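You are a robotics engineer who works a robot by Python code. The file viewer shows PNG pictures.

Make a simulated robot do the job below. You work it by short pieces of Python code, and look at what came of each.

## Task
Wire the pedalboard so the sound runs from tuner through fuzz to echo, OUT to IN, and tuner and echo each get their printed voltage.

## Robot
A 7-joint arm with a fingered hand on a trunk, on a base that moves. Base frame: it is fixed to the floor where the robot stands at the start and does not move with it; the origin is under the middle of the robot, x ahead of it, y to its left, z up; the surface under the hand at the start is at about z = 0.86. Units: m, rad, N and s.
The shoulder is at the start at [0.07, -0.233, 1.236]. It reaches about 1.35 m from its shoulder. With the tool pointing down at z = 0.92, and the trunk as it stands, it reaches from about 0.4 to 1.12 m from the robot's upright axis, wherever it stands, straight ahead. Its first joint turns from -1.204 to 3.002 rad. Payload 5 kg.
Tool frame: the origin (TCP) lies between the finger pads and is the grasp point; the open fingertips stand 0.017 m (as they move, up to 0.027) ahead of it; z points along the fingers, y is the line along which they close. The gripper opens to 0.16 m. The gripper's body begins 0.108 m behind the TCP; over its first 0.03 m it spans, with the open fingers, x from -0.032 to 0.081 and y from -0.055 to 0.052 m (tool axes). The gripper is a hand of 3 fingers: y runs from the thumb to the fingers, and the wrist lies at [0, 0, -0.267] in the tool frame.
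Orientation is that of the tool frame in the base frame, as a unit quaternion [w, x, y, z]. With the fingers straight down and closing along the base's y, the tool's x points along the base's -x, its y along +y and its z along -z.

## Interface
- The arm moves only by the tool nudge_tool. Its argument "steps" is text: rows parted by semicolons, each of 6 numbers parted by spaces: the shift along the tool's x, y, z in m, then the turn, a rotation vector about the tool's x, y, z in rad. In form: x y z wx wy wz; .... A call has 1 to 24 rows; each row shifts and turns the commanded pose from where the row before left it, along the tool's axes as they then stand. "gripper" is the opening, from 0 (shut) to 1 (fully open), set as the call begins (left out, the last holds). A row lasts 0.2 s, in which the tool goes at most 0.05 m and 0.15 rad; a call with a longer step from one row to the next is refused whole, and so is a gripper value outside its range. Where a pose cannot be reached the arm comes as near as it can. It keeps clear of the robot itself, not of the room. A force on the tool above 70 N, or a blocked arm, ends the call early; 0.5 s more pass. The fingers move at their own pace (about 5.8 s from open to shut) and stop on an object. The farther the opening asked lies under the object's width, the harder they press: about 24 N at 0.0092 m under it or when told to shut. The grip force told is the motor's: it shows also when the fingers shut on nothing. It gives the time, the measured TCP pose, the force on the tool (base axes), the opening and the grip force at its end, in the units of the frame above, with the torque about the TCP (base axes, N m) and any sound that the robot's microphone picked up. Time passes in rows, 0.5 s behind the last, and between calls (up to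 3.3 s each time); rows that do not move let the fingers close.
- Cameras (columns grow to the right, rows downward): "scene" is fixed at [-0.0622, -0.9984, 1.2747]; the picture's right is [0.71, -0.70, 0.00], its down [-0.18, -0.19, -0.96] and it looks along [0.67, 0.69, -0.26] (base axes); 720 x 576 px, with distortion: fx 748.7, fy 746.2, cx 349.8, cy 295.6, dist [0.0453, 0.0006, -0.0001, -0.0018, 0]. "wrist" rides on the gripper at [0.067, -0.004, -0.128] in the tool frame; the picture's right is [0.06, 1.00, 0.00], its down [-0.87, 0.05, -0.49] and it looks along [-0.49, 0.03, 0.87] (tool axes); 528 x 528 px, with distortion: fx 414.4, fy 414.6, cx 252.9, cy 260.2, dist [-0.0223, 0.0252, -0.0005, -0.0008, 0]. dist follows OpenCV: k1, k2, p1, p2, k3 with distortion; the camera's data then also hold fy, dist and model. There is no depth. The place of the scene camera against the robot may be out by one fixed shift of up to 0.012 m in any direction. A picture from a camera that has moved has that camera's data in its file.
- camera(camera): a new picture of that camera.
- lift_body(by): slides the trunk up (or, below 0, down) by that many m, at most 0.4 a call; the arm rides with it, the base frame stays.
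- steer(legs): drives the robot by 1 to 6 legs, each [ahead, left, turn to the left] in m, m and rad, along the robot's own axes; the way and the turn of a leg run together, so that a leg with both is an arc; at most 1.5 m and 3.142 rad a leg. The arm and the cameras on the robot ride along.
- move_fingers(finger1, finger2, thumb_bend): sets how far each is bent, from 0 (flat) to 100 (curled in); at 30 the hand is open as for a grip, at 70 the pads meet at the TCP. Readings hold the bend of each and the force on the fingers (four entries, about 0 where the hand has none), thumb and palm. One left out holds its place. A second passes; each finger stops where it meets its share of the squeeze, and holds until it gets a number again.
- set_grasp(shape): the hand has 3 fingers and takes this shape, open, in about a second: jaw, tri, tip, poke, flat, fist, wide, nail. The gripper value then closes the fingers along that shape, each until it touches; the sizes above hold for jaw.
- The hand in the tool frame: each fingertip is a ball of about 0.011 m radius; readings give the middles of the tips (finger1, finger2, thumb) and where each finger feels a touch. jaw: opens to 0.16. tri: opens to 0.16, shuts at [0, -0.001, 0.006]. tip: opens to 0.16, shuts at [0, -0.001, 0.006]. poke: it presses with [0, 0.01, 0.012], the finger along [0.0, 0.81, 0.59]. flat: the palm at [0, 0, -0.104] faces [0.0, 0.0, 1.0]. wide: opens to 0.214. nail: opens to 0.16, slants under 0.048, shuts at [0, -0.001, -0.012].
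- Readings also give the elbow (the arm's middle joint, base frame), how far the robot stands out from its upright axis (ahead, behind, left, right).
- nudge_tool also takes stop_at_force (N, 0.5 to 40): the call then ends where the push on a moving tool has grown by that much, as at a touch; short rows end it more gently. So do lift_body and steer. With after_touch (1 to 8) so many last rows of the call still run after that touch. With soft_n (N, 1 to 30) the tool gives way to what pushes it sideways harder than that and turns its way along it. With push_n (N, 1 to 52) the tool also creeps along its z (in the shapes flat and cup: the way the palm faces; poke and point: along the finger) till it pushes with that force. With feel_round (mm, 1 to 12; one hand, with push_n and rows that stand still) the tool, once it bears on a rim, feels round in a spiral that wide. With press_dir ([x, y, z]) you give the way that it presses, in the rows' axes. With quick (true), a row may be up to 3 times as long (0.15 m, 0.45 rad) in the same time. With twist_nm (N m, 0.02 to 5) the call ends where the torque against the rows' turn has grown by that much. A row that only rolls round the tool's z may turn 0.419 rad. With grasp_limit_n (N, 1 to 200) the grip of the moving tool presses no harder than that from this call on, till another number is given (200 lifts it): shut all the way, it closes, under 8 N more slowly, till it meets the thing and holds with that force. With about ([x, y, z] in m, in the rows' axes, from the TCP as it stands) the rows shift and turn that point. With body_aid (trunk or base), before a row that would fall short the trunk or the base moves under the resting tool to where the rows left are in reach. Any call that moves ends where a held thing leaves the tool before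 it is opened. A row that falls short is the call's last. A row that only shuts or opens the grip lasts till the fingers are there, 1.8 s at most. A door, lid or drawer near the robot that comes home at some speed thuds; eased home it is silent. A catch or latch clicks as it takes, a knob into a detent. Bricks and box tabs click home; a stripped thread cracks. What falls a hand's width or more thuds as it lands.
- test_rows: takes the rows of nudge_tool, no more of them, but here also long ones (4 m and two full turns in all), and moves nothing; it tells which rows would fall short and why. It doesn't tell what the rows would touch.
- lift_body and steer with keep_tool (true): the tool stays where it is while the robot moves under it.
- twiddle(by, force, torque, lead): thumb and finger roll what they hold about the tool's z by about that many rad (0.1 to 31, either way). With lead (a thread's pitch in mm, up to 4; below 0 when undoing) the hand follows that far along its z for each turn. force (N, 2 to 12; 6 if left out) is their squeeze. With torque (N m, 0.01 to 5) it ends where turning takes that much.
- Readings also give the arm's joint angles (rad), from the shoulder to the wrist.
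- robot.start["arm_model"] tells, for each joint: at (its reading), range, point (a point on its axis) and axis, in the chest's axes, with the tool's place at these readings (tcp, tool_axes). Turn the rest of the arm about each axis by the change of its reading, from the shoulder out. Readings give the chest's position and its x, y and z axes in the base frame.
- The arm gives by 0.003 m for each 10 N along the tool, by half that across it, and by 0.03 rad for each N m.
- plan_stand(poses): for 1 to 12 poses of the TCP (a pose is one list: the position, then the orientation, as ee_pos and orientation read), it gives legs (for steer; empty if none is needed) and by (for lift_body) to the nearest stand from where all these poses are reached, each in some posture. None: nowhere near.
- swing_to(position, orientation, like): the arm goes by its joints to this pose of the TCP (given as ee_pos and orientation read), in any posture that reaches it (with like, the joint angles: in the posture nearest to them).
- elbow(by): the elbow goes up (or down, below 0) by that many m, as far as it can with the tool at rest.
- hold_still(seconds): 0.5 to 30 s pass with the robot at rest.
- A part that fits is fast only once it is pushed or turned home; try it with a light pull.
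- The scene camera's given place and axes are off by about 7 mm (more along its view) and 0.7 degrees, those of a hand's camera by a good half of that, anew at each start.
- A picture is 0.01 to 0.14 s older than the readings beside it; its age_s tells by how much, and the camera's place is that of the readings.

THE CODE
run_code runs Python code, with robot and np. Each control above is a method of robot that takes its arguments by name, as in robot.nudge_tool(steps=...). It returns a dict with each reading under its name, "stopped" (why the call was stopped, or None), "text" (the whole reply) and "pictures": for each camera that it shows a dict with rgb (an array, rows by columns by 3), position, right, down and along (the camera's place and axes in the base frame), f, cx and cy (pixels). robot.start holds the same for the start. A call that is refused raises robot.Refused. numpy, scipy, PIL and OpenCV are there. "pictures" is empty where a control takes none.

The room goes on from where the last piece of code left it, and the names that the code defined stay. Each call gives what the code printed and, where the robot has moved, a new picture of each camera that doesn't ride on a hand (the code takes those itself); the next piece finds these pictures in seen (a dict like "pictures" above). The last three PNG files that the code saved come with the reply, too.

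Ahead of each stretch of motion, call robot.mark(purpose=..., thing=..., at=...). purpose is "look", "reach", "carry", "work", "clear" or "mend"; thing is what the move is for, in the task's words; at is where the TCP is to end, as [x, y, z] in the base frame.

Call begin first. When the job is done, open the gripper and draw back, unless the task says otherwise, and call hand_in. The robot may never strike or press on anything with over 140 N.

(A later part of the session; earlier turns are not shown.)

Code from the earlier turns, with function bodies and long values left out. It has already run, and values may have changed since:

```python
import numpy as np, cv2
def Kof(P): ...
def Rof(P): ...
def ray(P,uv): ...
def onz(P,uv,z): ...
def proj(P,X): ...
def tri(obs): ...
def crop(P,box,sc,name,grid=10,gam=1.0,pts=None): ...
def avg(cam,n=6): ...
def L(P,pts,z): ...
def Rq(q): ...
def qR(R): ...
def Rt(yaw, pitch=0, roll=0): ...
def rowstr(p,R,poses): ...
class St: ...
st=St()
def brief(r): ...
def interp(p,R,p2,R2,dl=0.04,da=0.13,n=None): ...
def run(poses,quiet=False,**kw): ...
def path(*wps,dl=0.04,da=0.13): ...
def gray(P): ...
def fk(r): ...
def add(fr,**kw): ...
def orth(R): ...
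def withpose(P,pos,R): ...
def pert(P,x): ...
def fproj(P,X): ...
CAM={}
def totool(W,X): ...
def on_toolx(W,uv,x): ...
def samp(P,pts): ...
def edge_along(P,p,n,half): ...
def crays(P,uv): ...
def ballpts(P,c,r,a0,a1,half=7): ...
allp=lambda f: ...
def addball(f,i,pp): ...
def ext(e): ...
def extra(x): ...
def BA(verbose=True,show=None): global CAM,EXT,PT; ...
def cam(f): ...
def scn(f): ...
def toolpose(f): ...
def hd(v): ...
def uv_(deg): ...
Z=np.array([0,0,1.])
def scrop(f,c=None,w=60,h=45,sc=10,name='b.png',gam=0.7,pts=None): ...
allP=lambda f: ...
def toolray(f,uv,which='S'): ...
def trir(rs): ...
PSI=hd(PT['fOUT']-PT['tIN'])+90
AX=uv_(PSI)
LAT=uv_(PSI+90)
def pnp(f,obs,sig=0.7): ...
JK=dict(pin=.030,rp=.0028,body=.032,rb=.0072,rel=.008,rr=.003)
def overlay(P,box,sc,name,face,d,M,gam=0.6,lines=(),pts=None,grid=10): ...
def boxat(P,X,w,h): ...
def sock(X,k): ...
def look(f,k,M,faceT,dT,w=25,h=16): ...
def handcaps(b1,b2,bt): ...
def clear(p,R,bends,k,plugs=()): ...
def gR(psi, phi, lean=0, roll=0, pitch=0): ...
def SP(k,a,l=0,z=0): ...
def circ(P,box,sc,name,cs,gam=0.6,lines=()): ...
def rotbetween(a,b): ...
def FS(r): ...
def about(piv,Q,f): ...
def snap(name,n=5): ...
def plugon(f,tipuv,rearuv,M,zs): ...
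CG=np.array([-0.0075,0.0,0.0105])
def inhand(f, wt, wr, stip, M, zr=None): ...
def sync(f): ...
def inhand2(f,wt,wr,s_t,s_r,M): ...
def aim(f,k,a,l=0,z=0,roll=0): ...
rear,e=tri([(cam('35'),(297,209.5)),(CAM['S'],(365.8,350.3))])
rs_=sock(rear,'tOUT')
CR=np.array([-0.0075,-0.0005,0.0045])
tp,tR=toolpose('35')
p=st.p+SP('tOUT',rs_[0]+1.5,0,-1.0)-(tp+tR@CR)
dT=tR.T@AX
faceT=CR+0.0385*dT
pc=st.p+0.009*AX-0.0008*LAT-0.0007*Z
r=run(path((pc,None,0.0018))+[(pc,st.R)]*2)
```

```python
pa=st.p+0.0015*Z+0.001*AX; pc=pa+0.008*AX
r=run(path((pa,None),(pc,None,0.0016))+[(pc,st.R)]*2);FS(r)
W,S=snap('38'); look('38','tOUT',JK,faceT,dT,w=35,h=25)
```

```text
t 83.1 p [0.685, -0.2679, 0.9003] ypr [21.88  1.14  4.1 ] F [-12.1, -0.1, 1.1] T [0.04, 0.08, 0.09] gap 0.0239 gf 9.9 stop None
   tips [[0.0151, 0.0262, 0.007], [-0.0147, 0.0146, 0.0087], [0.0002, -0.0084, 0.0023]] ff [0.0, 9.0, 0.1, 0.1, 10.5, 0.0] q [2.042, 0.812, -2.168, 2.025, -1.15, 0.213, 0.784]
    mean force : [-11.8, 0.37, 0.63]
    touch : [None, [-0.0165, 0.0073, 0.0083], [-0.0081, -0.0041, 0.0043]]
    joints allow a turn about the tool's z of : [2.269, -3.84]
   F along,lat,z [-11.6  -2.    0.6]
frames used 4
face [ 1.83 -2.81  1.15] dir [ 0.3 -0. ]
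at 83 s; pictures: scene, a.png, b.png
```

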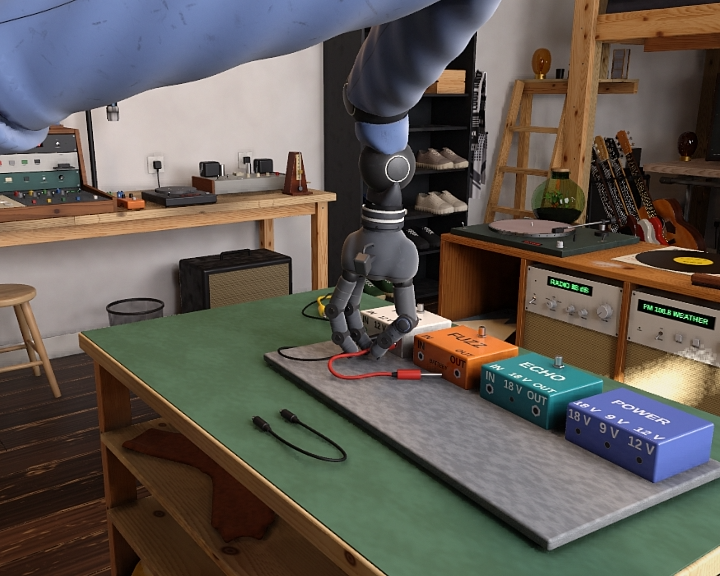

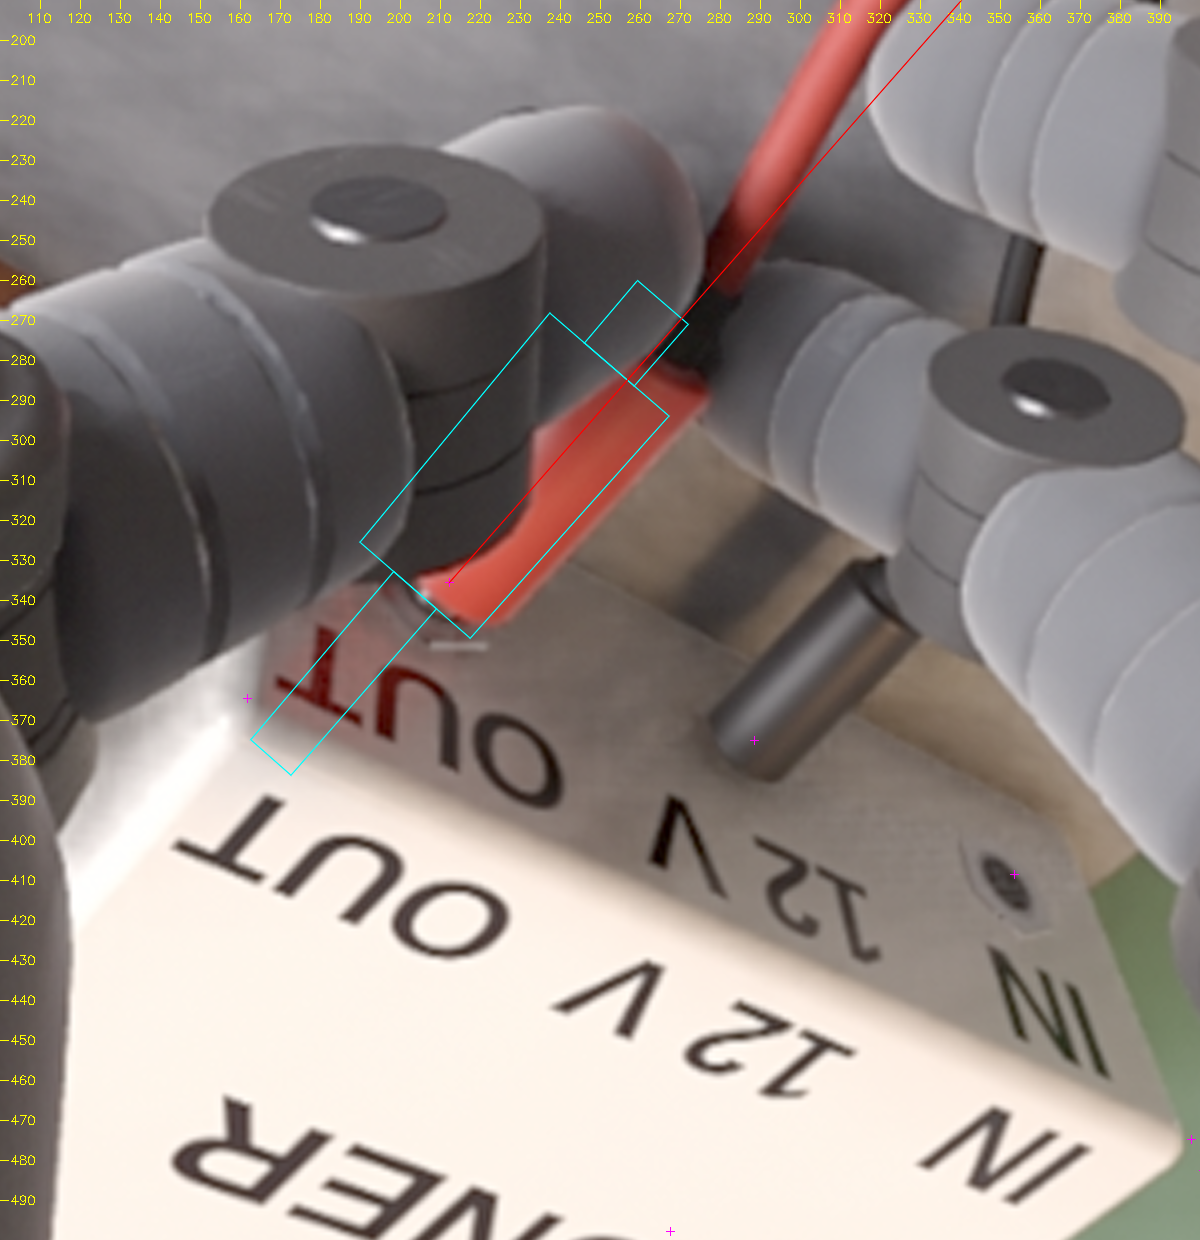

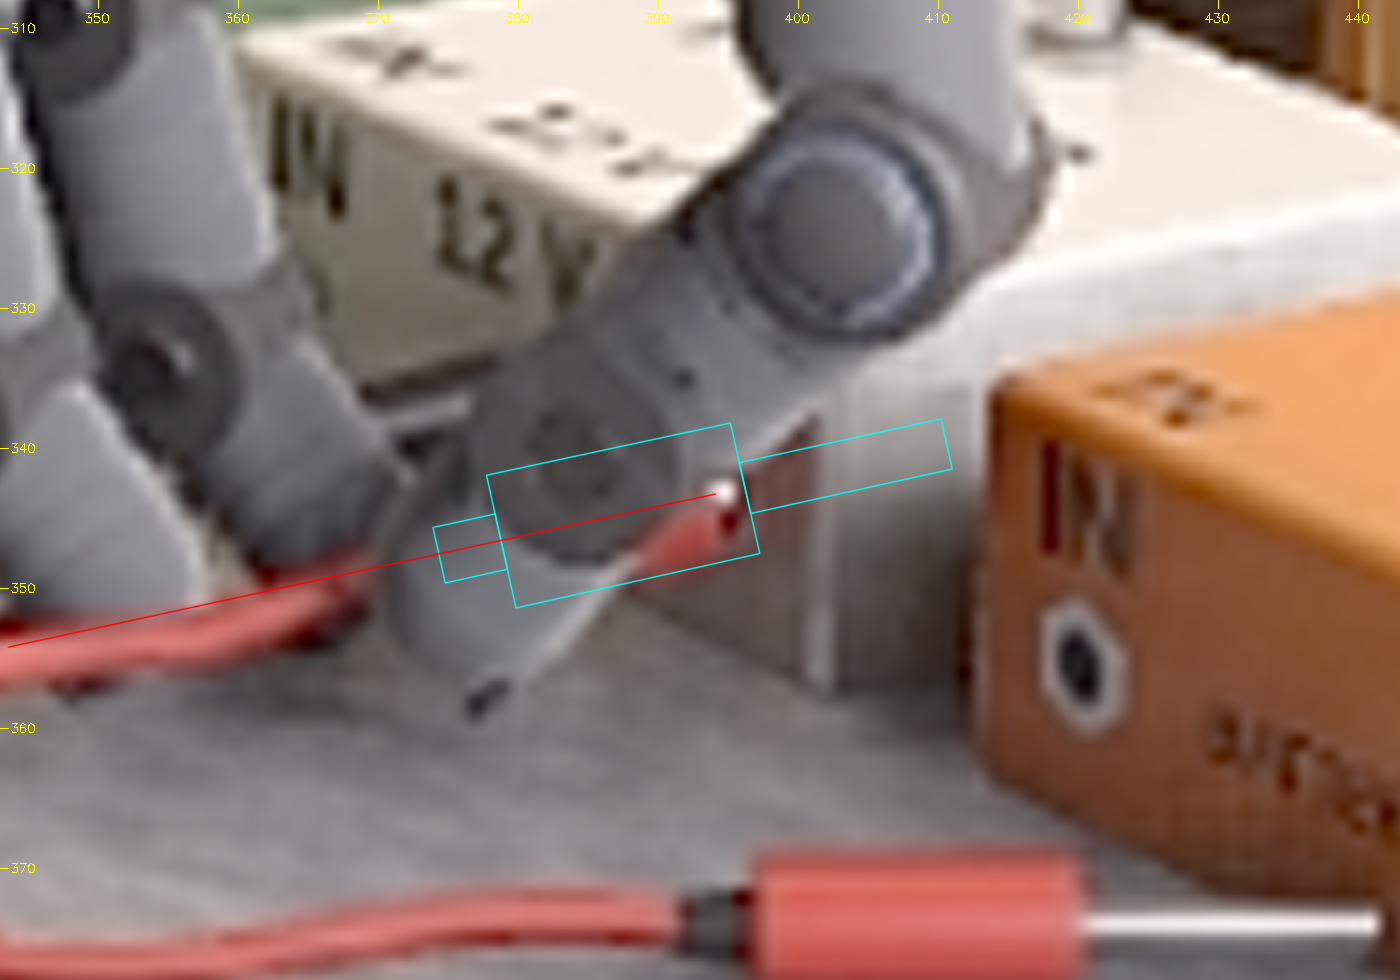

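```python
pc=st.p+0.0045*AX-0.0012*LAT
r=run(path((pc,None,0.0015))+[(pc,st.R)]*1);FS(r)
W,S=snap('39'); look('39','tOUT',JK,faceT,dT,w=35,h=25)
```

```text
t 84.3 p [0.6921, -0.2688, 0.9002] ypr [21.87  1.41  4.28] F [-3.8, 5.3, 1.4] T [0.06, 0.03, 0.06] gap 0.0302 gf 5.6 stop None
   tips [[0.0151, 0.0262, 0.007], [-0.0147, 0.0131, 0.0089], [-0.0006, -0.0156, 0.0058]] ff [0.1, 7.3, 0.0, 0.0, 3.6, 0.0] q [2.039, 0.808, -2.168, 2.012, -1.147, 0.215, 0.775]
    touch : [None, [-0.0111, 0.0059, 0.0069], [-0.0051, -0.0069, 0.0058]]
    joints allow a turn about the tool's z of : [2.269, -3.84]
    heard : snap
   F along,lat,z [-4.8  4.4  1.4]
face [ 7.26 -1.06 -0.18] dir [ 0.5 -0. ]
at 84 s; pictures: scene, a.png, b.png
```

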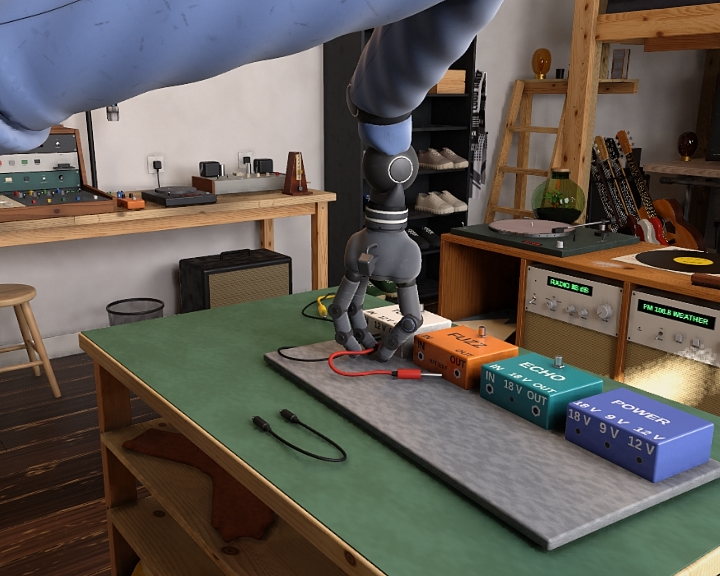

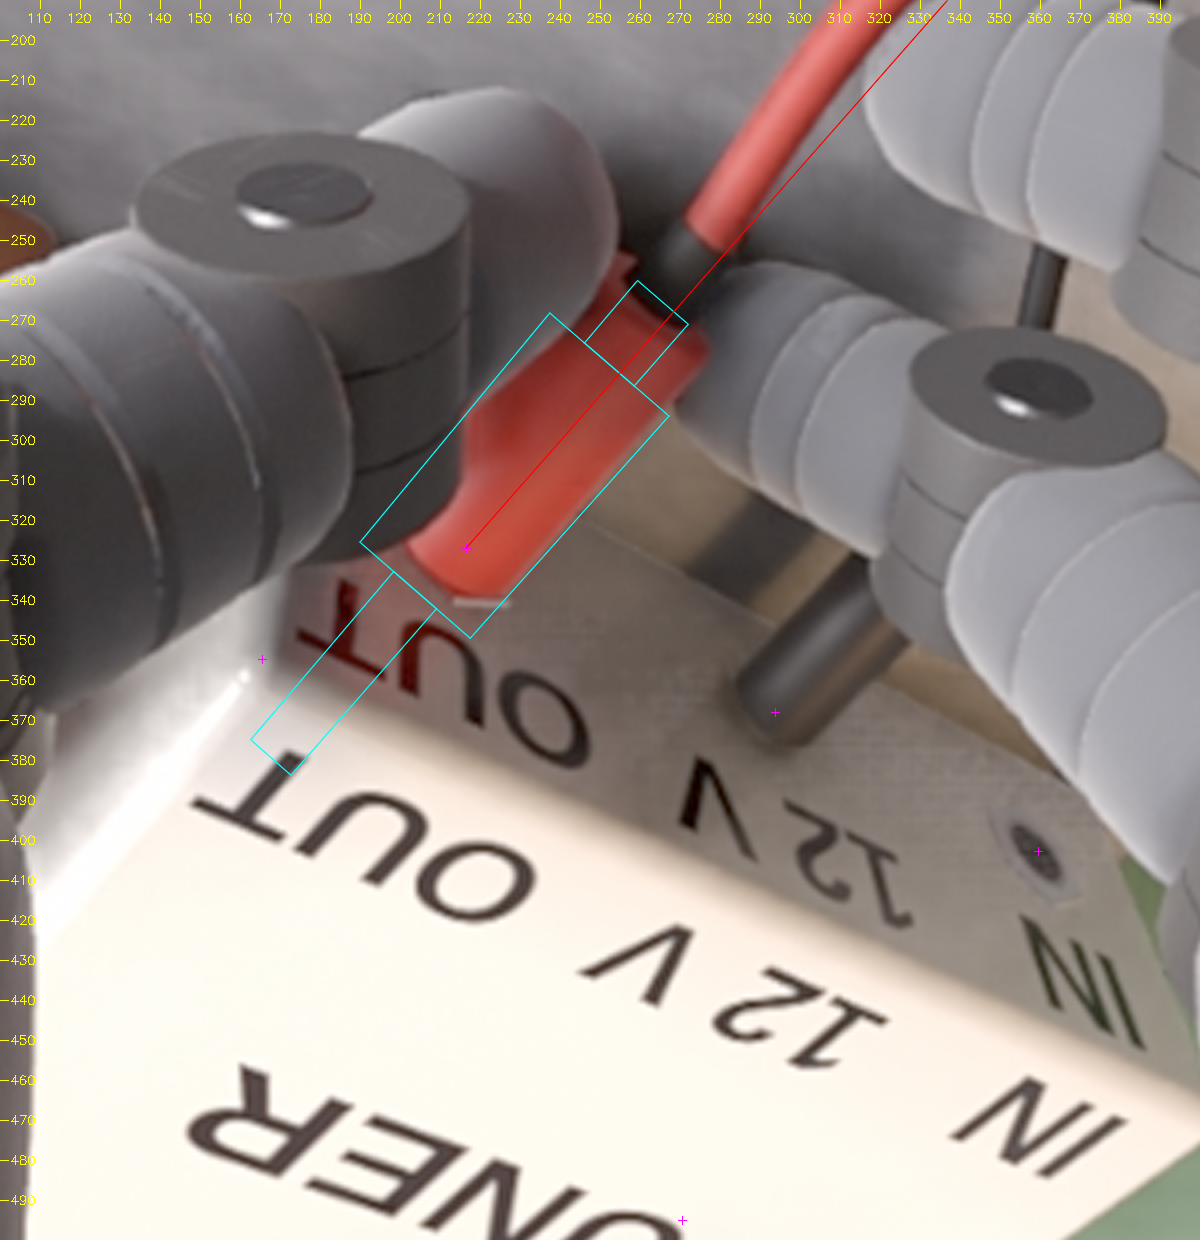

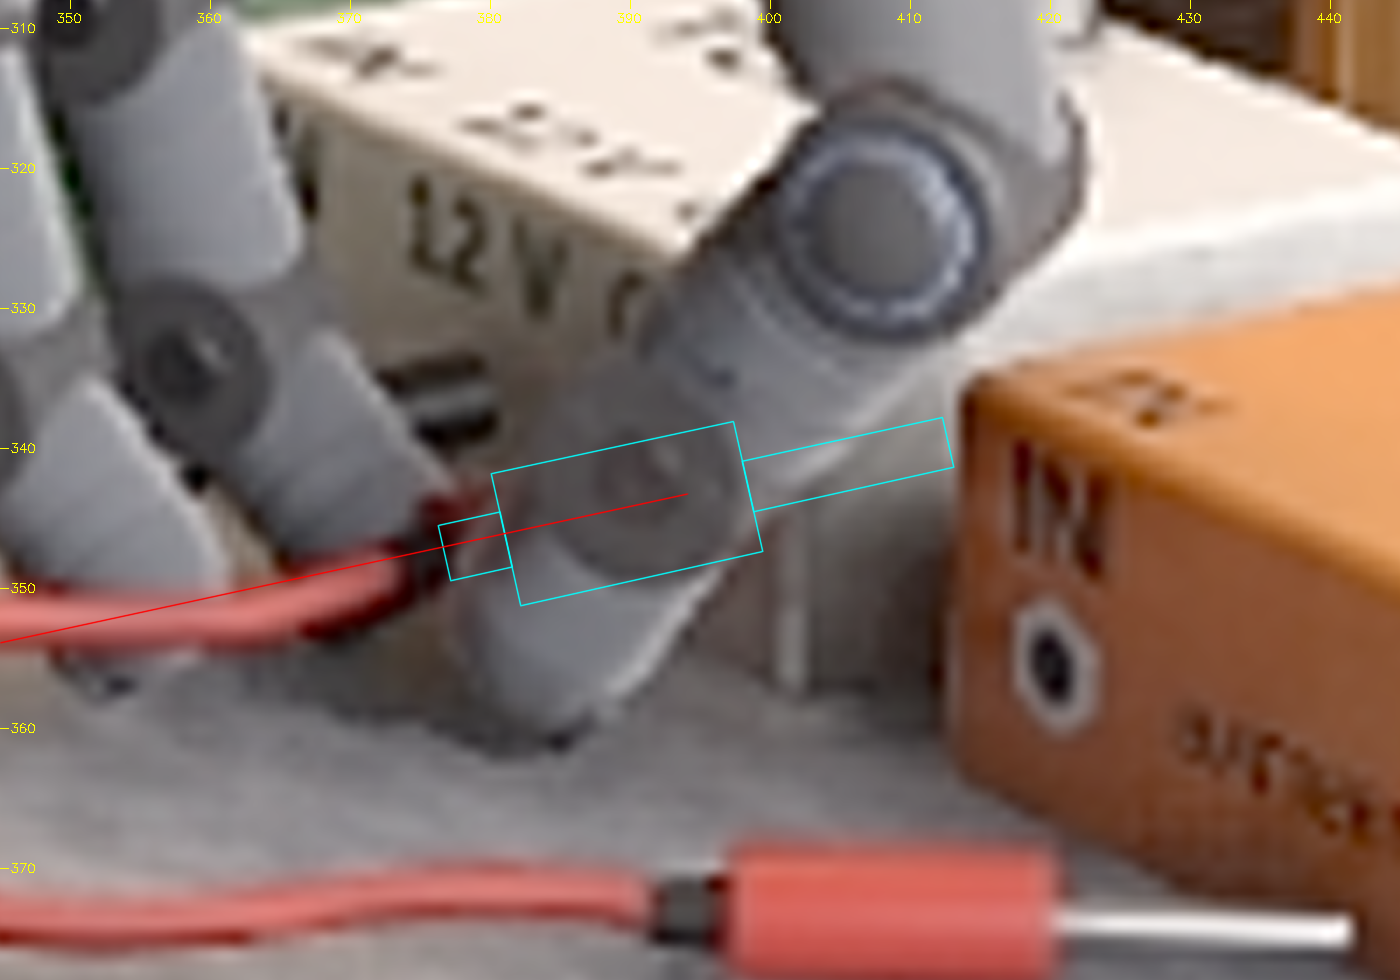

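```python
pc=st.p-0.0035*AX+0.002*LAT
r=run(path((pc,None,0.0015)));FS(r)
robot.mark(purpose='clear',thing='red plug in tuner OUT',at=(st.p+0.03*Z-0.02*AX).tolist())
r=robot.move_fingers(finger2=65.5,thumb_bend=65.5); st.last=r; brief(r)
ZB=0.874
t=onz(CAM['S'],(440,374.3),ZB+.007);b=onz(CAM['S'],(392,373),ZB+.007);d=(t-b)/np.linalg.norm(t-b);face=t-0.0272*d
print(sock(t,'fIN'),sock(b,'fIN'),hd(d)-PSI,np.linalg.norm(t-b))
R=gR(hd(d),31,0,2);p=face-0.0235*d-R@CG;p[2]=ZB+0.0195+0.022
robot.mark(purpose='reach',thing='second plug of the red patch lead',at=(p-0.022*Z).tolist())
off=st.p-toolpose('39')[0]+0.0035*AX-0.002*LAT;print(off)
r=run(path((st.p-0.008*AX+0.012*Z,None,0.008),(st.p-0.015*AX+0.03*Z-0.005*LAT,None,0.012),(p+0.008*Z,R,0.025),(p,R)))
W,S=snap('40')
overlay(cam('40'),(100,130,460,460),3.4,'a.png',face,d,JK,pts=allP('40')); scrop('40',c=st.p-0.02*Z,w=70,h=50,sc=9)
```

```text
t 85.1 p [0.6908, -0.2679, 0.9008] ypr [21.51  1.47  4.04] F [2.2, 3.3, 0.1] T [0.01, -0.01, 0.02] gap 0.0299 gf 5.9 stop None
   tips [[0.0151, 0.0262, 0.007], [-0.0149, 0.0122, 0.0084], [0.0005, -0.016, 0.0063]] ff [0.0, 7.7, 0.0, 0.0, 4.7, 0.0] q [2.04, 0.81, -2.166, 2.018, -1.147, 0.209, 0.78]
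    touch : [None, [-0.0103, 0.0052, 0.0065], [-0.0046, -0.0063, 0.0057]]
    joints allow a turn about the tool's z of : [2.269, -3.84]
   F along,lat,z [1.5 3.7 0.1]
t 86.3 p [0.6895, -0.2668, 0.8996] ypr [21.51  1.47  4.04] F [-0.3, -0.3, -0.2] T [0.0, 0.03, 0.0] gap 0.0363 gf 0.1 stop None
   tips [[0.0151, 0.0262, 0.007], [-0.0155, 0.0206, 0.007], [-0.0005, -0.0233, 0.0054]] ff [0.0, 0.0, 0.0, 0.1, 0.1, 0.1] q [2.04, 0.808, -2.166, 2.019, -1.148, 0.209, 0.784]
    mean force : [0.63, 1.1, -0.16]
[ -0.79 -46.38 -12.94] [-54.56  -6.77 -12.94] -36.37697662888796 0.06678282495008116
[ 0.0016 -0.003   0.0023]
t 88.9 p [0.6652, -0.3384, 0.9141] ypr [-17.03   0.93   1.53] F [-0.8, 0.0, 0.0] T [0.03, -0.03, -0.02] gap 0.0363 gf 0.0 stop None
   tips [[0.015, 0.0259, 0.0074], [-0.0155, 0.0206, 0.007], [0.0003, -0.0221, 0.0048]] ff [0.0, 0.1, 0.0, 0.0, 0.0, 0.0] q [2.089, 0.925, -2.175, 2.077, -1.244, 0.162, 1.388]
    joints allow a turn about the tool's z of : [1.571, -4.363]
frames used 4
at 89 s; pictures: scene, a.png, b.png
```

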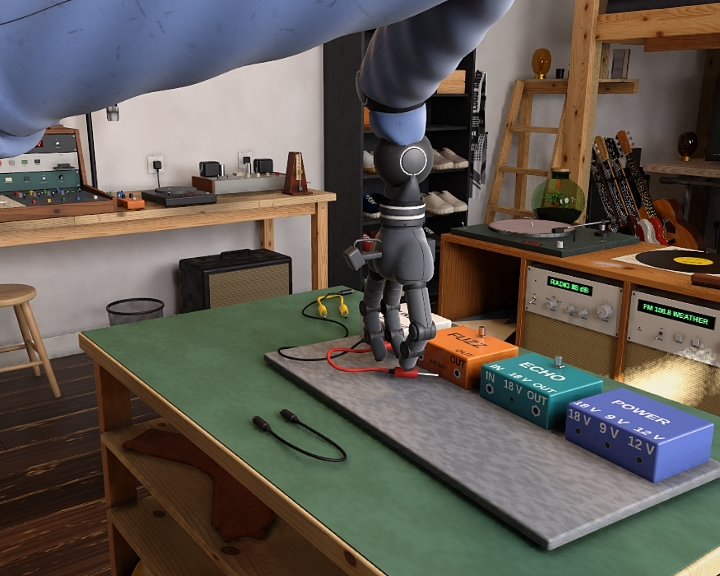

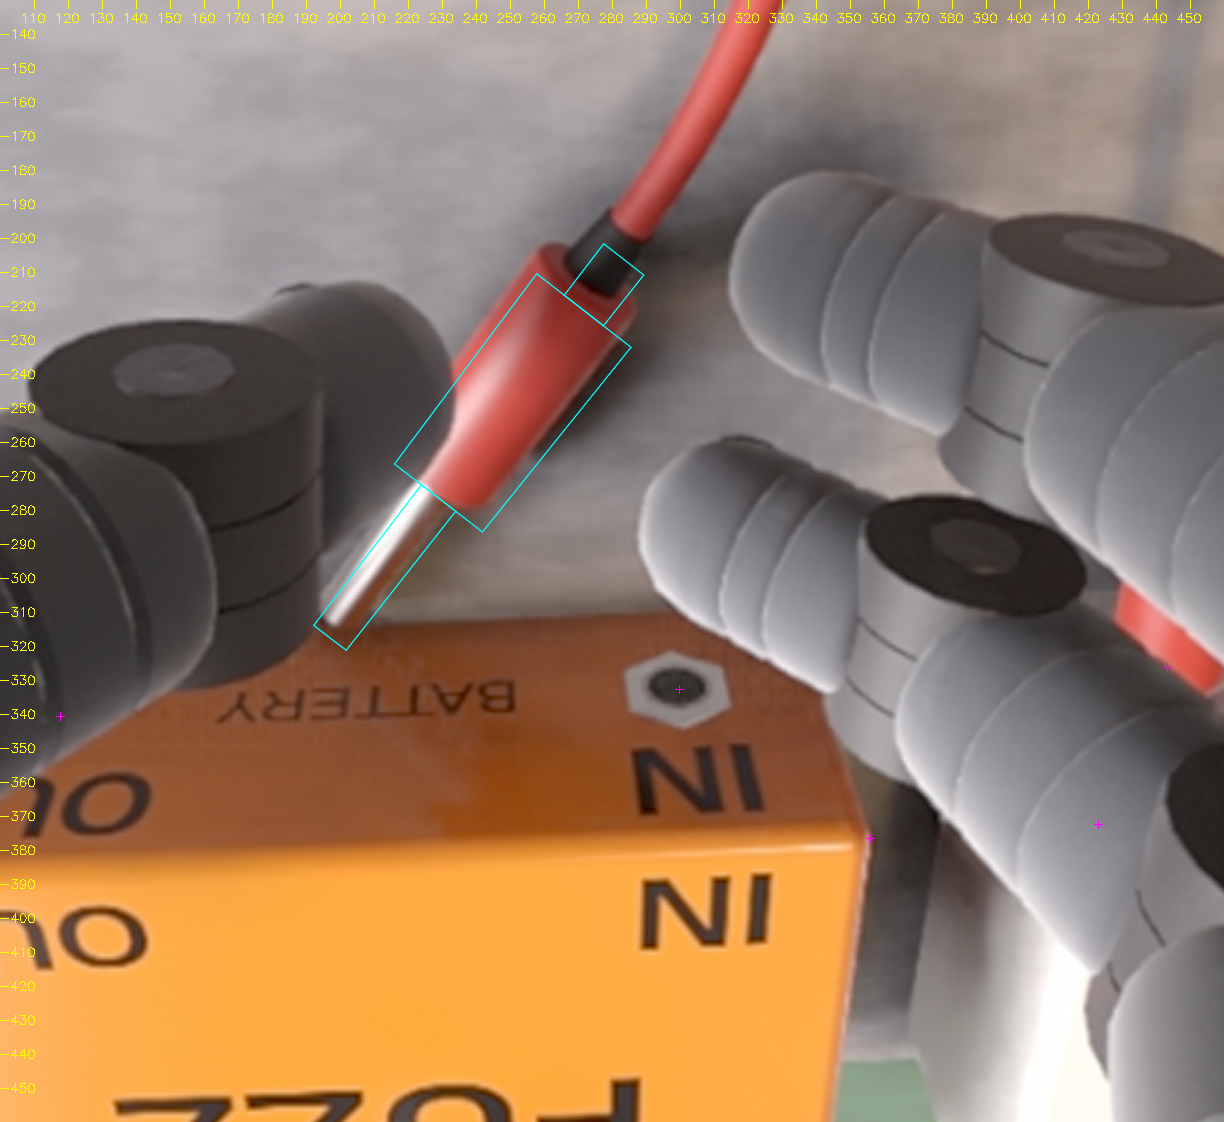

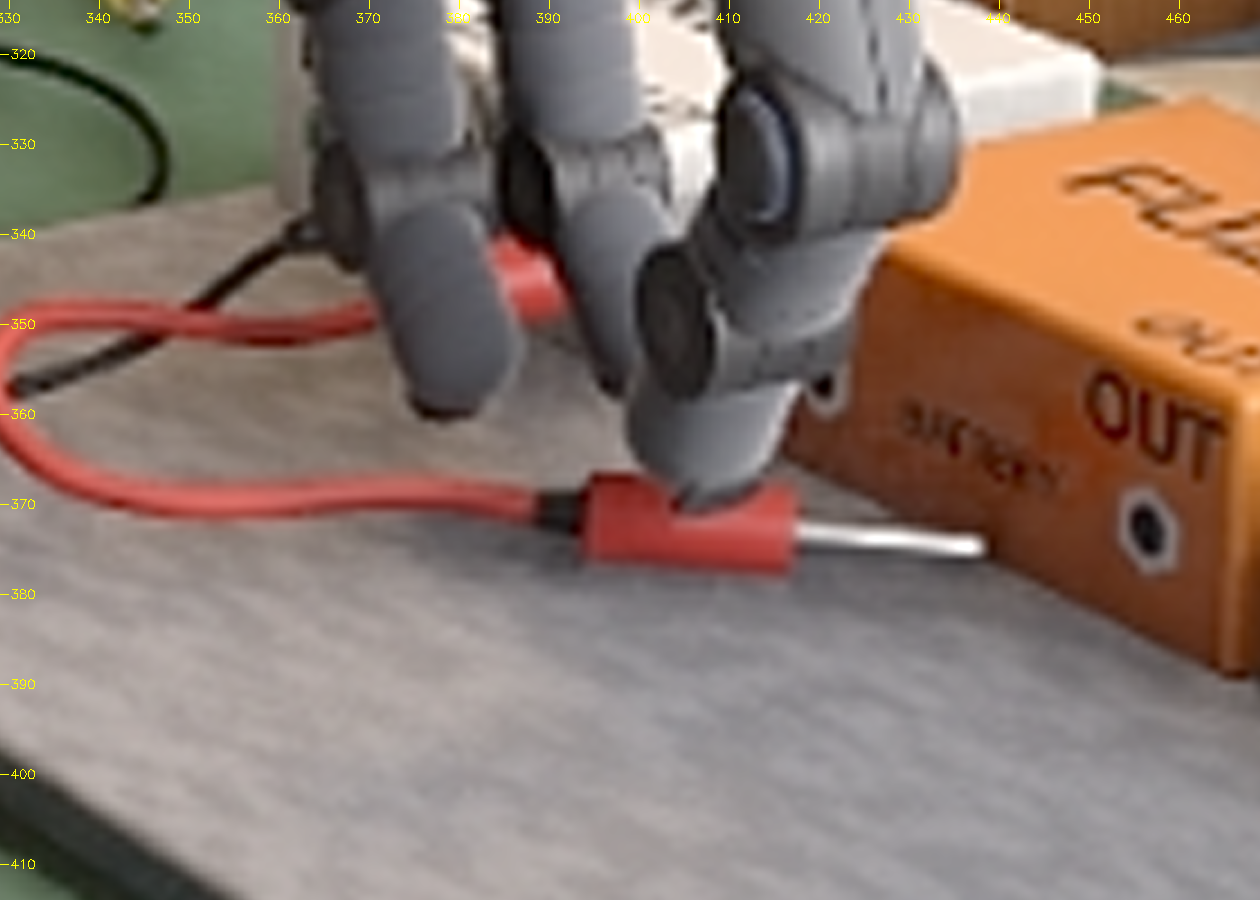

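```python
pnp('40',dict(fIN=(299.2,331.7),fTL=(355,378.5)))
face,d=plugon('40',(199,309.5),(286,195.3),JK,ZB)
print(tri([(cam('40'),(199,309.5)),(CAM['S'],(437,374.5))]),tri([(cam('40'),(286,195.3)),(CAM['S'],(388.8,370.6))]))
def godown(f,face,d,zs,s=0.0235,phi=30,roll=2):
    tp,tR=toolpose(f);R=gR(hd(d),phi,0,roll);p=face-s*d-R@CG;p[2]=zs+0.0195;p=p+(st.p-tp);R=R@tR.T@st.R
    return run(path((p+0.012*Z,R,0.006),(p+0.003*Z,R,0.005),(p-0.005*Z,R,0.0009),da=0.09),stop_at_force=3.0)
def closeon(b2=76,bt=73.5):
    fz=st.last['wrist_force'][2]
    r=run(path((st.p-min(0.0022,max(0.0003,(5.5-fz)*0.0005))*Z,None)),quiet=True);print(r['wrist_force'])
    r=robot.move_fingers(finger2=b2,thumb_bend=bt); st.last=r; brief(r); return r
r=godown('40',face,d,ZB)
r=closeon()
W,S=snap('41')
crop(W,(100,130,400,400),4,'a.png',gam=0.6,pts=allP('41')); scrop('41',c=st.p-0.01*Z,w=70,h=50,sc=9)
```

```text
pnp [ 0.0003 -0.0002  0.0004 -0.0004 -0.     -0.0012] [[-0.2, 1.5], [0.3, -1.3]]
len 66.8 of 67.2 heading -47.6 face [ 0.6845 -0.355   0.8812]
(array([ 0.7033, -0.3753,  0.8809]), [0.3, 0.3]) (array([ 0.6567, -0.3262,  0.8854]), [0.8, 0.8])
t 91.6 p [0.6615, -0.336, 0.8957] ypr [-17.51   1.25   1.7 ] F [-0.2, -0.9, 3.1] T [-0.07, 0.09, 0.01] gap 0.0354 gf 1.2 stop stopped in row 11: the force on the tool changed by as much as was asked; the commanded pose now lies on the row's line, as far along as the tool got
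   tips [[0.015, 0.0259, 0.0074], [-0.0155, 0.0206, 0.007], [0.0003, -0.0221, 0.0048]] ff [0.0, 0.1, 0.1, 0.1, 2.6, 0.0] q [2.058, 0.93, -2.175, 2.086, -1.225, 0.129, 1.401]
    touch : [None, None, [0.0065, -0.0236, 0.0194]]
    joints allow a turn about the tool's z of : [1.571, -4.363]
    stopped in row 11 : the force on the tool changed by as much as was asked; the commanded pose now lies on the row's line, as far along as the tool got
[0.2, 0.1, 1.3]
t 93.5 p [0.6609, -0.3377, 0.8958] ypr [-17.4    1.23   1.81] F [0.0, -2.4, 6.2] T [-0.09, 0.09, 0.05] gap 0.0259 gf 14.5 stop None
   tips [[0.0155, 0.0268, 0.0058], [-0.0146, 0.0116, 0.0041], [-0.0002, -0.0116, 0.006]] ff [0.0, 11.3, 0.0, 0.1, 17.5, 0.0] q [2.058, 0.93, -2.173, 2.084, -1.227, 0.131, 1.4]
    mean force : [-0.54, -1.26, 4.84]
    touch : [None, [-0.0083, 0.0076, 0.0137], [-0.0003, -0.0076, 0.0145]]
at 93 s; pictures: scene, a.png, b.png
```

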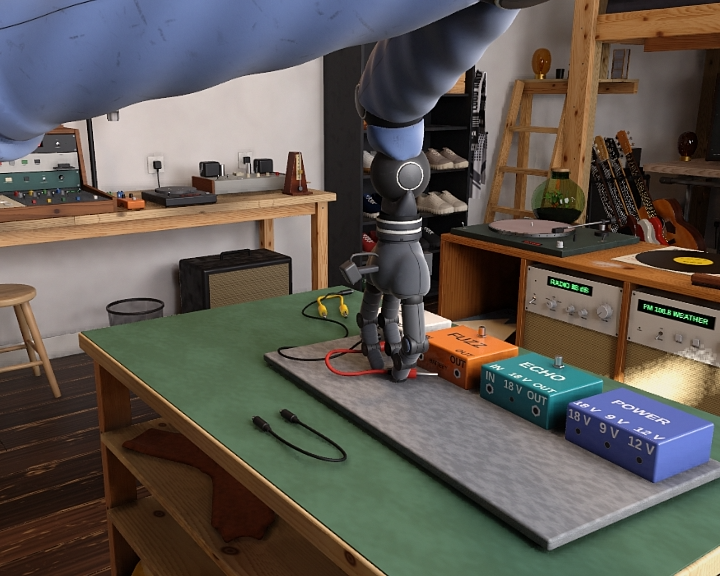

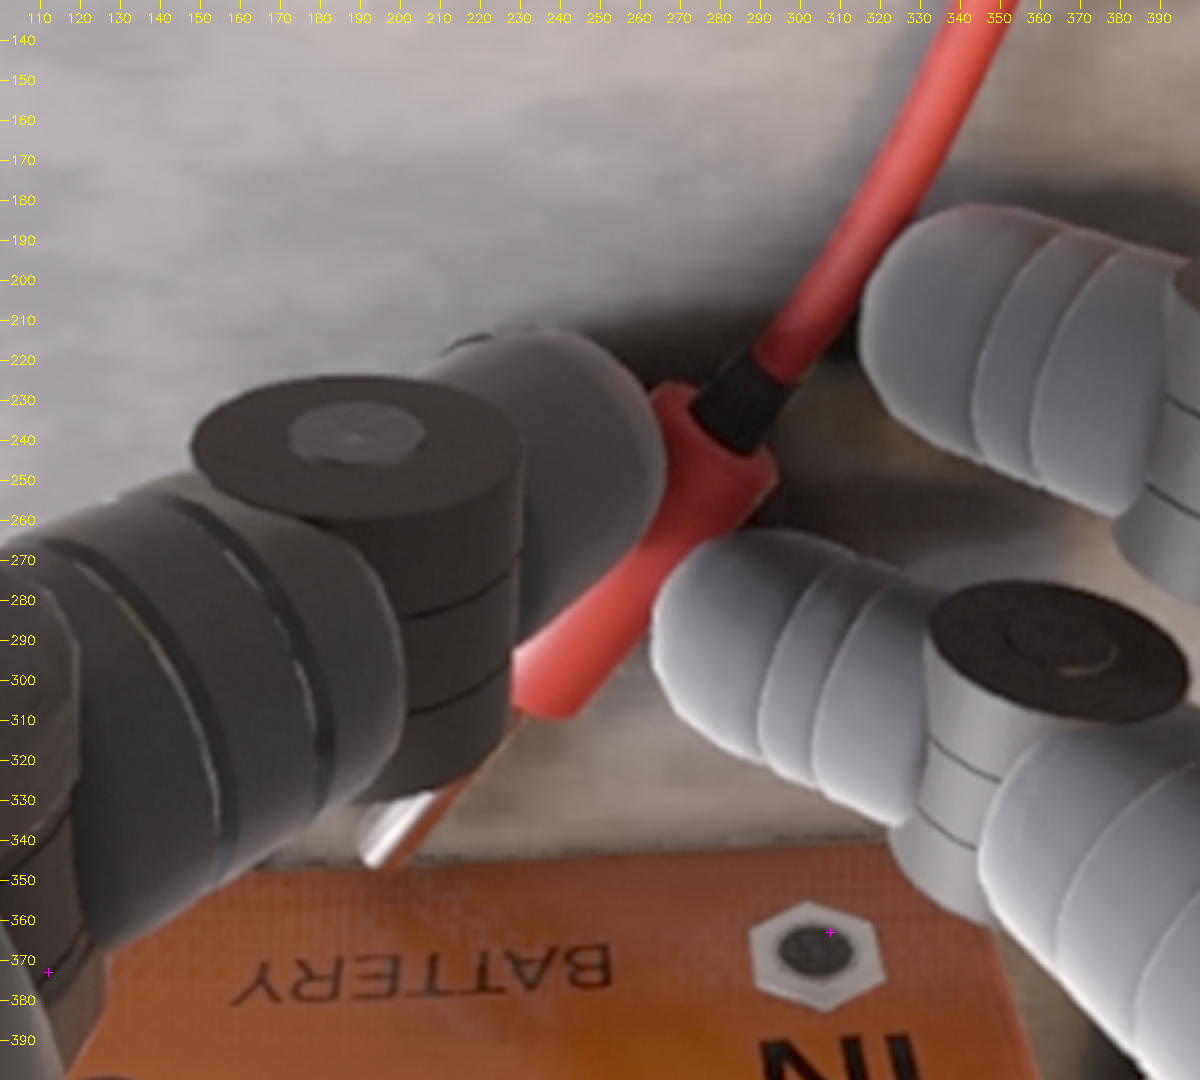

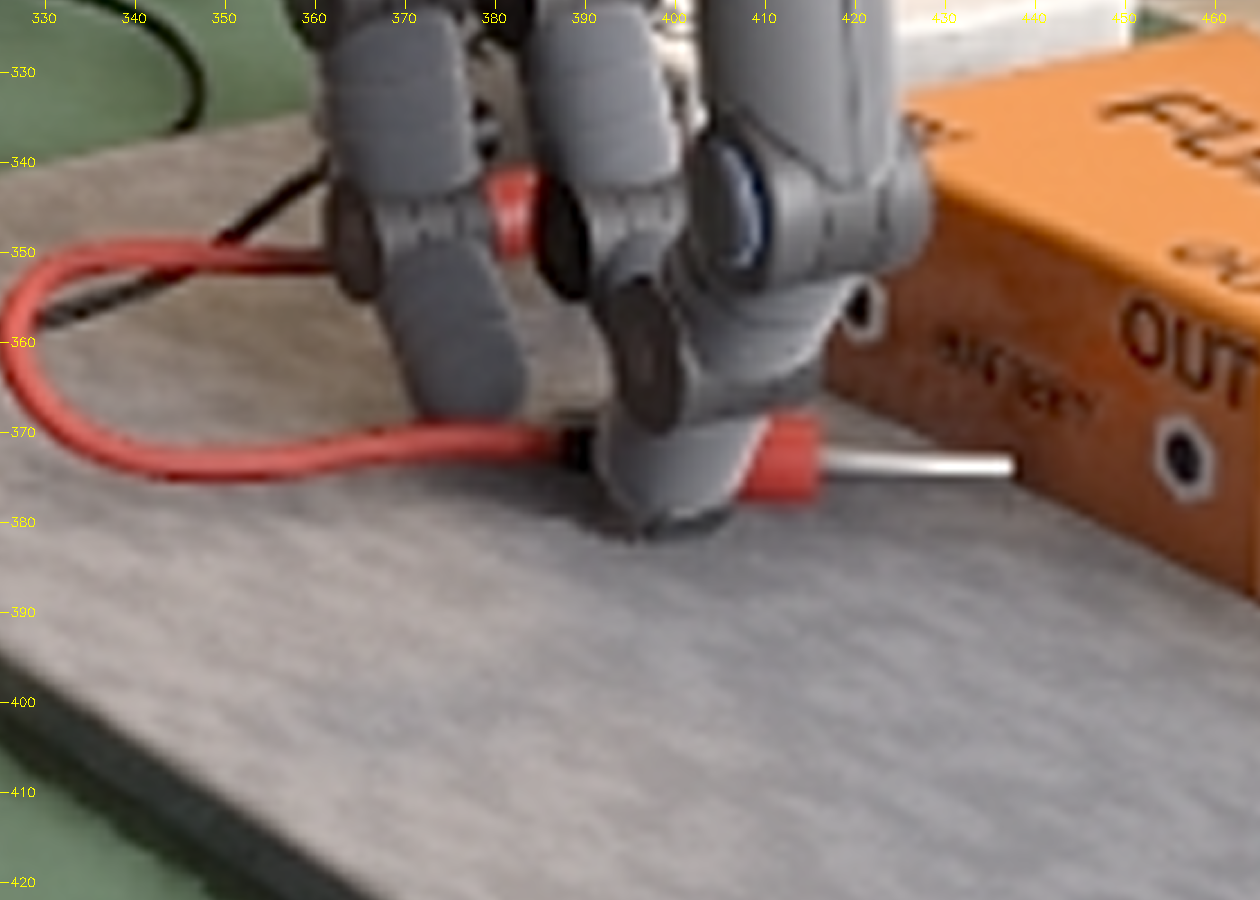

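```python
pnp('41',dict(fIN=(304,367.8)),sig=0.4)
faceT,dT=inhand2('41',(196,339.5),(294.3,221.5),(436,373.9),(387.5,371.7),JK)
p,R=aim('41','fIN',-40,0,0.0); p=p+0.0015*Z
robot.mark(purpose='carry',thing='second red plug to fuzz IN',at=p.tolist())
r=run(path((st.p+0.008*Z-0.004*AX,None,0.004),(p-0.002*AX+0.001*Z,R,0.008),(p,R),da=0.1))
W,S=snap('42'); look('42','fIN',JK,faceT,dT,w=35,h=25)
```

```text
pnp [ 0.0011 -0.0015  0.0002  0.002   0.0015 -0.0006] [[0.1, -0.1]]
[-0.0492 -0.0256  0.0135] [0.5, 0.5]
[0.0082 0.0097 0.0122] [0.3, 0.3]
len 67.4 phi 31.6 dip 1.1
t 96.0 p [0.6484, -0.3233, 0.9066] ypr [19.67  2.25  1.59] F [0.2, 0.9, -0.1] T [0.01, -0.02, -0.01] gap 0.0259 gf 11.0 stop None
   tips [[0.0155, 0.0268, 0.0058], [-0.0146, 0.0116, 0.0041], [-0.0002, -0.0116, 0.006]] ff [0.0, 11.0, 0.0, 0.0, 11.1, 0.0] q [2.086, 0.93, -2.18, 2.121, -1.215, 0.148, 0.785]
    touch : [None, [-0.0086, 0.0076, 0.0151], [-0.0045, -0.0042, 0.0112]]
    joints allow a turn about the tool's z of : [2.269, -3.84]
face [-39.59  -0.73  -1.76] dir [-0.3 -0.1]
at 96 s; pictures: scene, a.png, b.png
```

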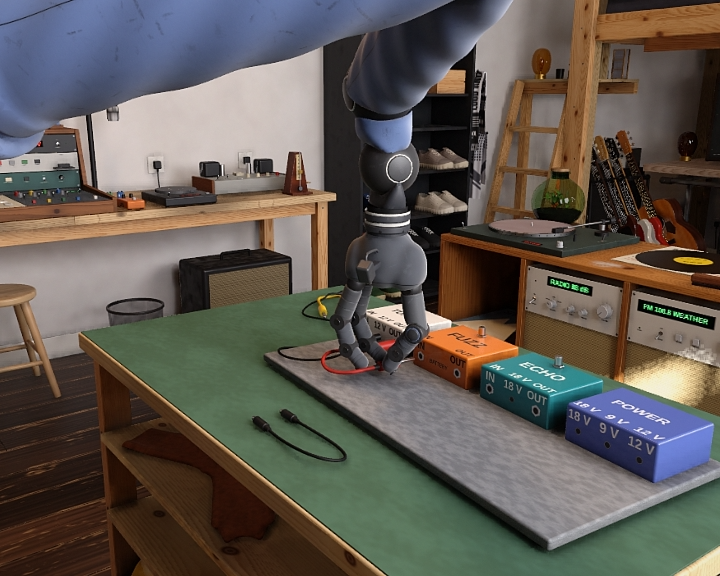

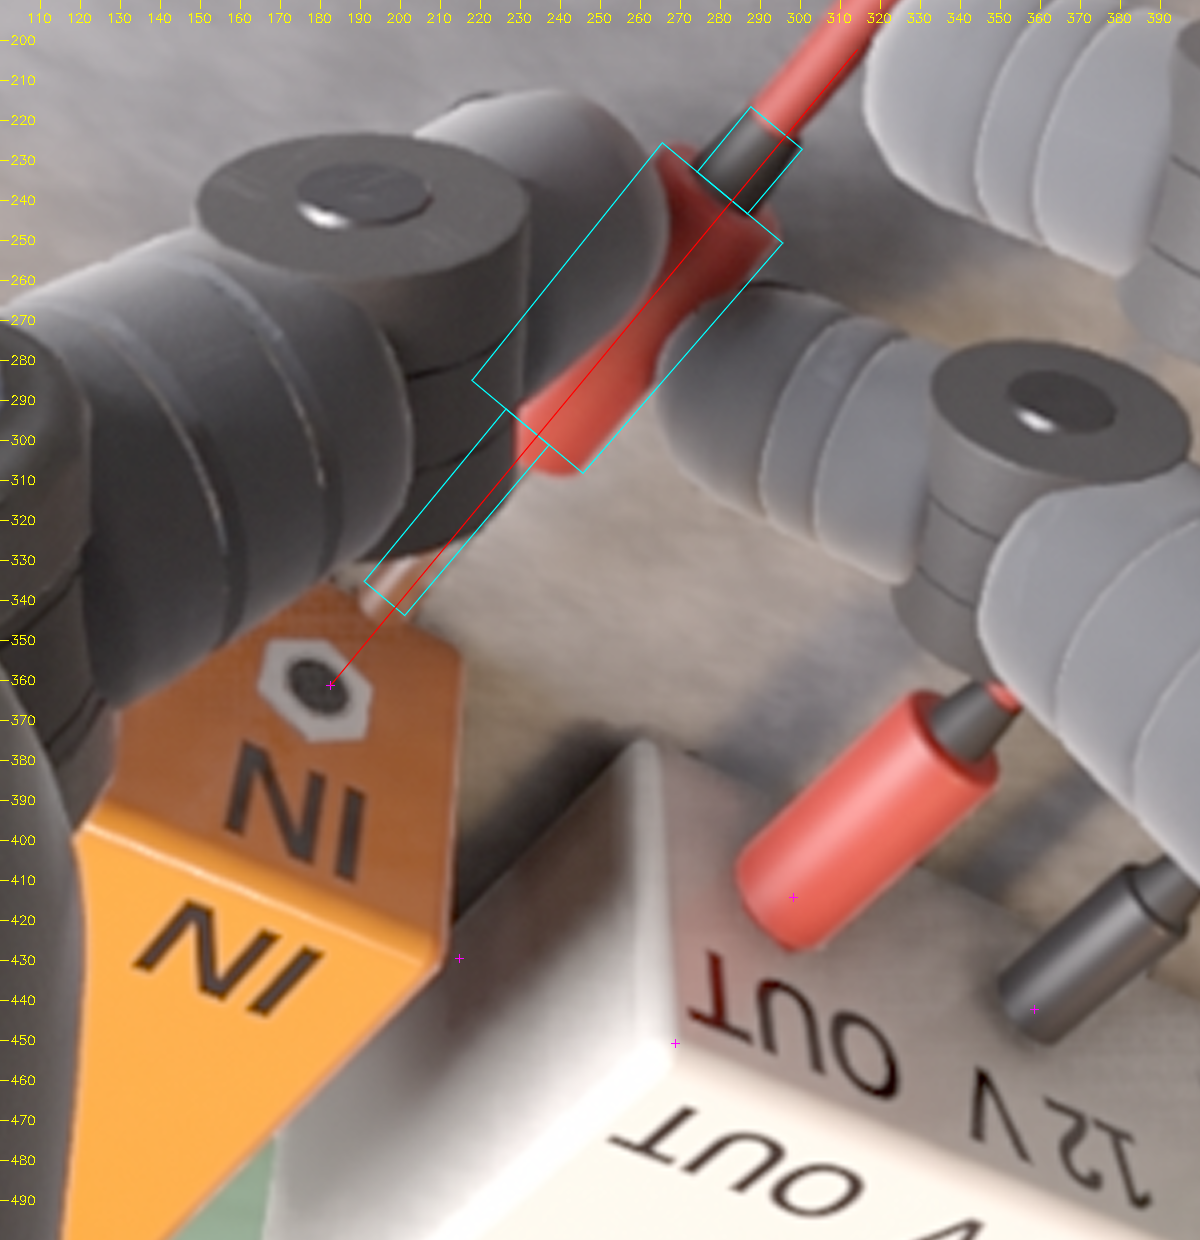

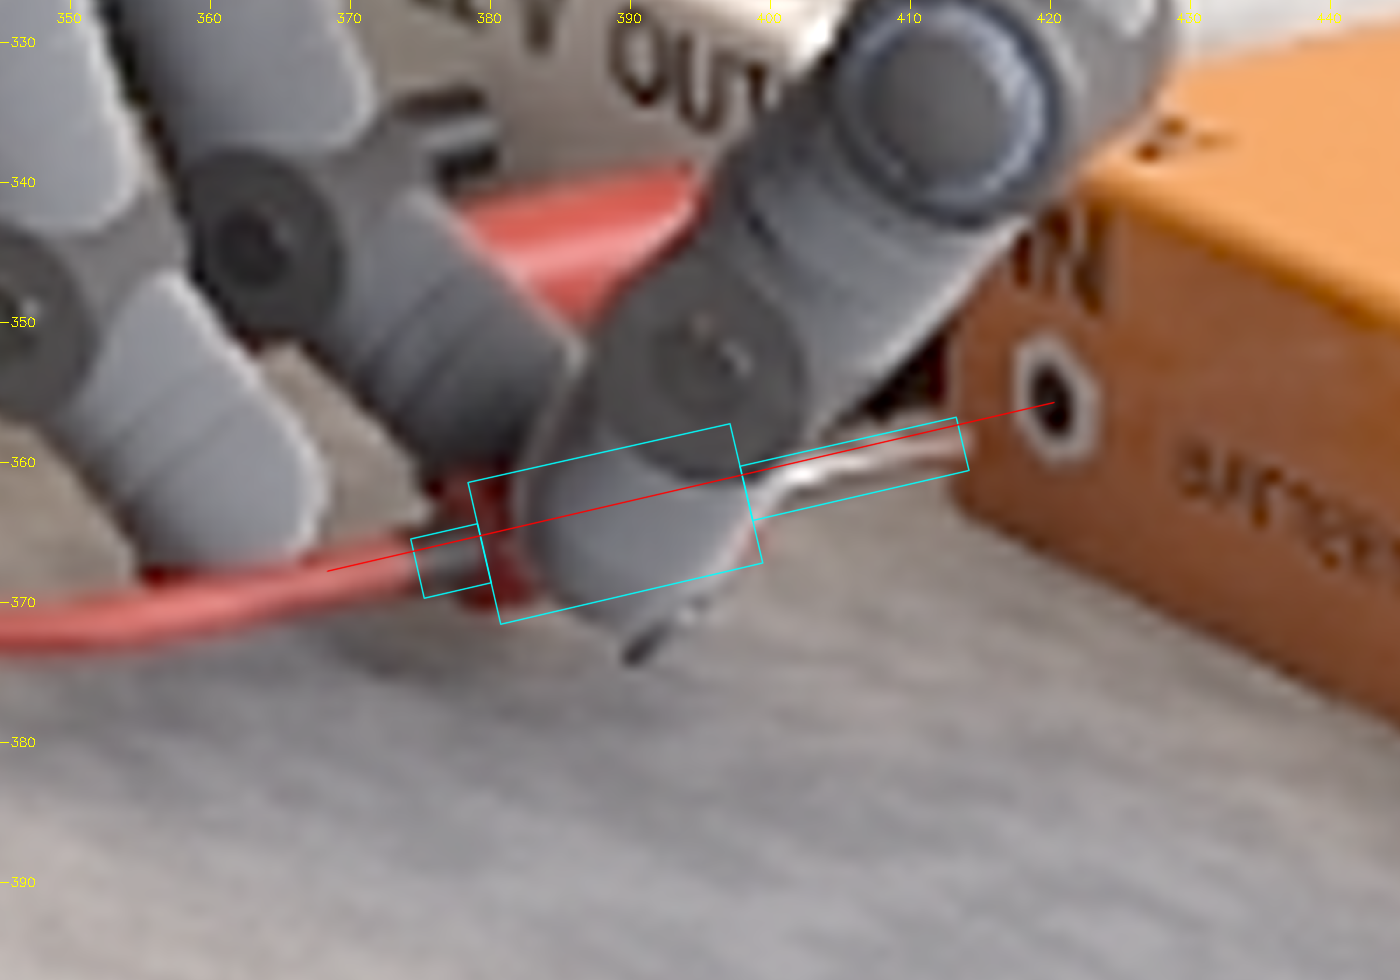

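```python
pnp('42',dict(fIN=(179.2,362)),sig=0.2)
faceT,dT=inhand2('42',(196.3,339.3),(294.8,221),(412.8,358.8),(374.7,366.7),JK)
def slidein(f,k,M,depth,thing,stop=3.5):
    tp,tR=toolpose(f);pl=M['pin']-M['rp'];s=sock(tp+tR@(faceT+pl*dT),k);print('tip',s,'rear',sock(tp+tR@(faceT-(M['body']+M['rel'])*dT),k));s=s/1000
    home=st.p-s[1]*LAT-s[2]*Z+(pl-s[0])*AX;e=M['pin']
    robot.mark(purpose='work',thing=thing,at=(home-depth*AX).tolist())
    r=run(path((home-(e+0.003)*AX,None,0.004),(home-max(depth+0.001,e-0.004)*AX,None,0.0014),(home-depth*AX,None,0.0025)),stop_at_force=stop);FS(r);return r
r=slidein('42','fIN',JK,0.0145,'red plug into fuzz IN')
W,S=snap('43'); tp,tR=toolpose('43'); a=sock(tp+tR@faceT,'fIN');print(a)
if a[0]>-19:
    r=robot.move_fingers(finger2=65.5,thumb_bend=65.5); st.last=r; brief(r)
W,S=snap('44'); look('44','fIN',JK,faceT,dT,w=35,h=25)
```

```text
pnp [ 0.0011 -0.0002  0.0002  0.0005  0.0017 -0.0003] [[0.0, -0.0]]
[-0.0492 -0.0255  0.0136] [0.1, 0.1]
[0.0092 0.0096 0.0103] [0.8, 0.8]
len 68.2 phi 31.0 dip 2.8
tip [-13.35   0.32  -2.3 ] rear [-80.52  -0.18  -0.2 ]
t 99.7 p [0.6713, -0.3297, 0.9101] ypr [19.56  2.23  1.48] F [1.8, 0.4, -1.4] T [-0.01, -0.02, -0.03] gap 0.0257 gf 12.2 stop stopped in row 13: the force on the tool changed by as much as was asked; the commanded pose now lies on the row's line, as far along as the tool got
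   tips [[0.0155, 0.0268, 0.0058], [-0.0146, 0.0116, 0.0041], [-0.0002, -0.0116, 0.006]] ff [0.0, 12.4, 0.0, 0.0, 12.2, 0.0] q [2.082, 0.913, -2.183, 2.065, -1.211, 0.166, 0.75]
    touch : [None, [-0.0093, 0.008, 0.015], [-0.0044, -0.0044, 0.0113]]
    joints allow a turn about the tool's z of : [2.269, -3.665]
    stopped in row 13 : the force on the tool changed by as much as was asked; the commanded pose now lies on the row's line, as far along as the tool got
   F along,lat,z [ 1.7  0.8 -1.4]
frames used 2
[-15.86  -0.31   3.51]
t 100.8 p [0.6709, -0.3296, 0.9101] ypr [19.78  2.16  1.72] F [0.6, -0.4, 0.0] T [-0.02, -0.02, 0.01] gap 0.0367 gf 0.1 stop None
   tips [[0.0155, 0.0268, 0.0058], [-0.0153, 0.0201, 0.0061], [0.0001, -0.0221, 0.0057]] ff [0.1, 0.1, 0.0, 0.0, 0.0, 0.0] q [2.082, 0.913, -2.183, 2.065, -1.211, 0.166, 0.75]
    mean force : [0.43, 0.23, -0.19]
face [-16.37  -0.27   3.48] dir [ 0.3 -1.7]
at 101 s; pictures: scene, a.png, b.png
```

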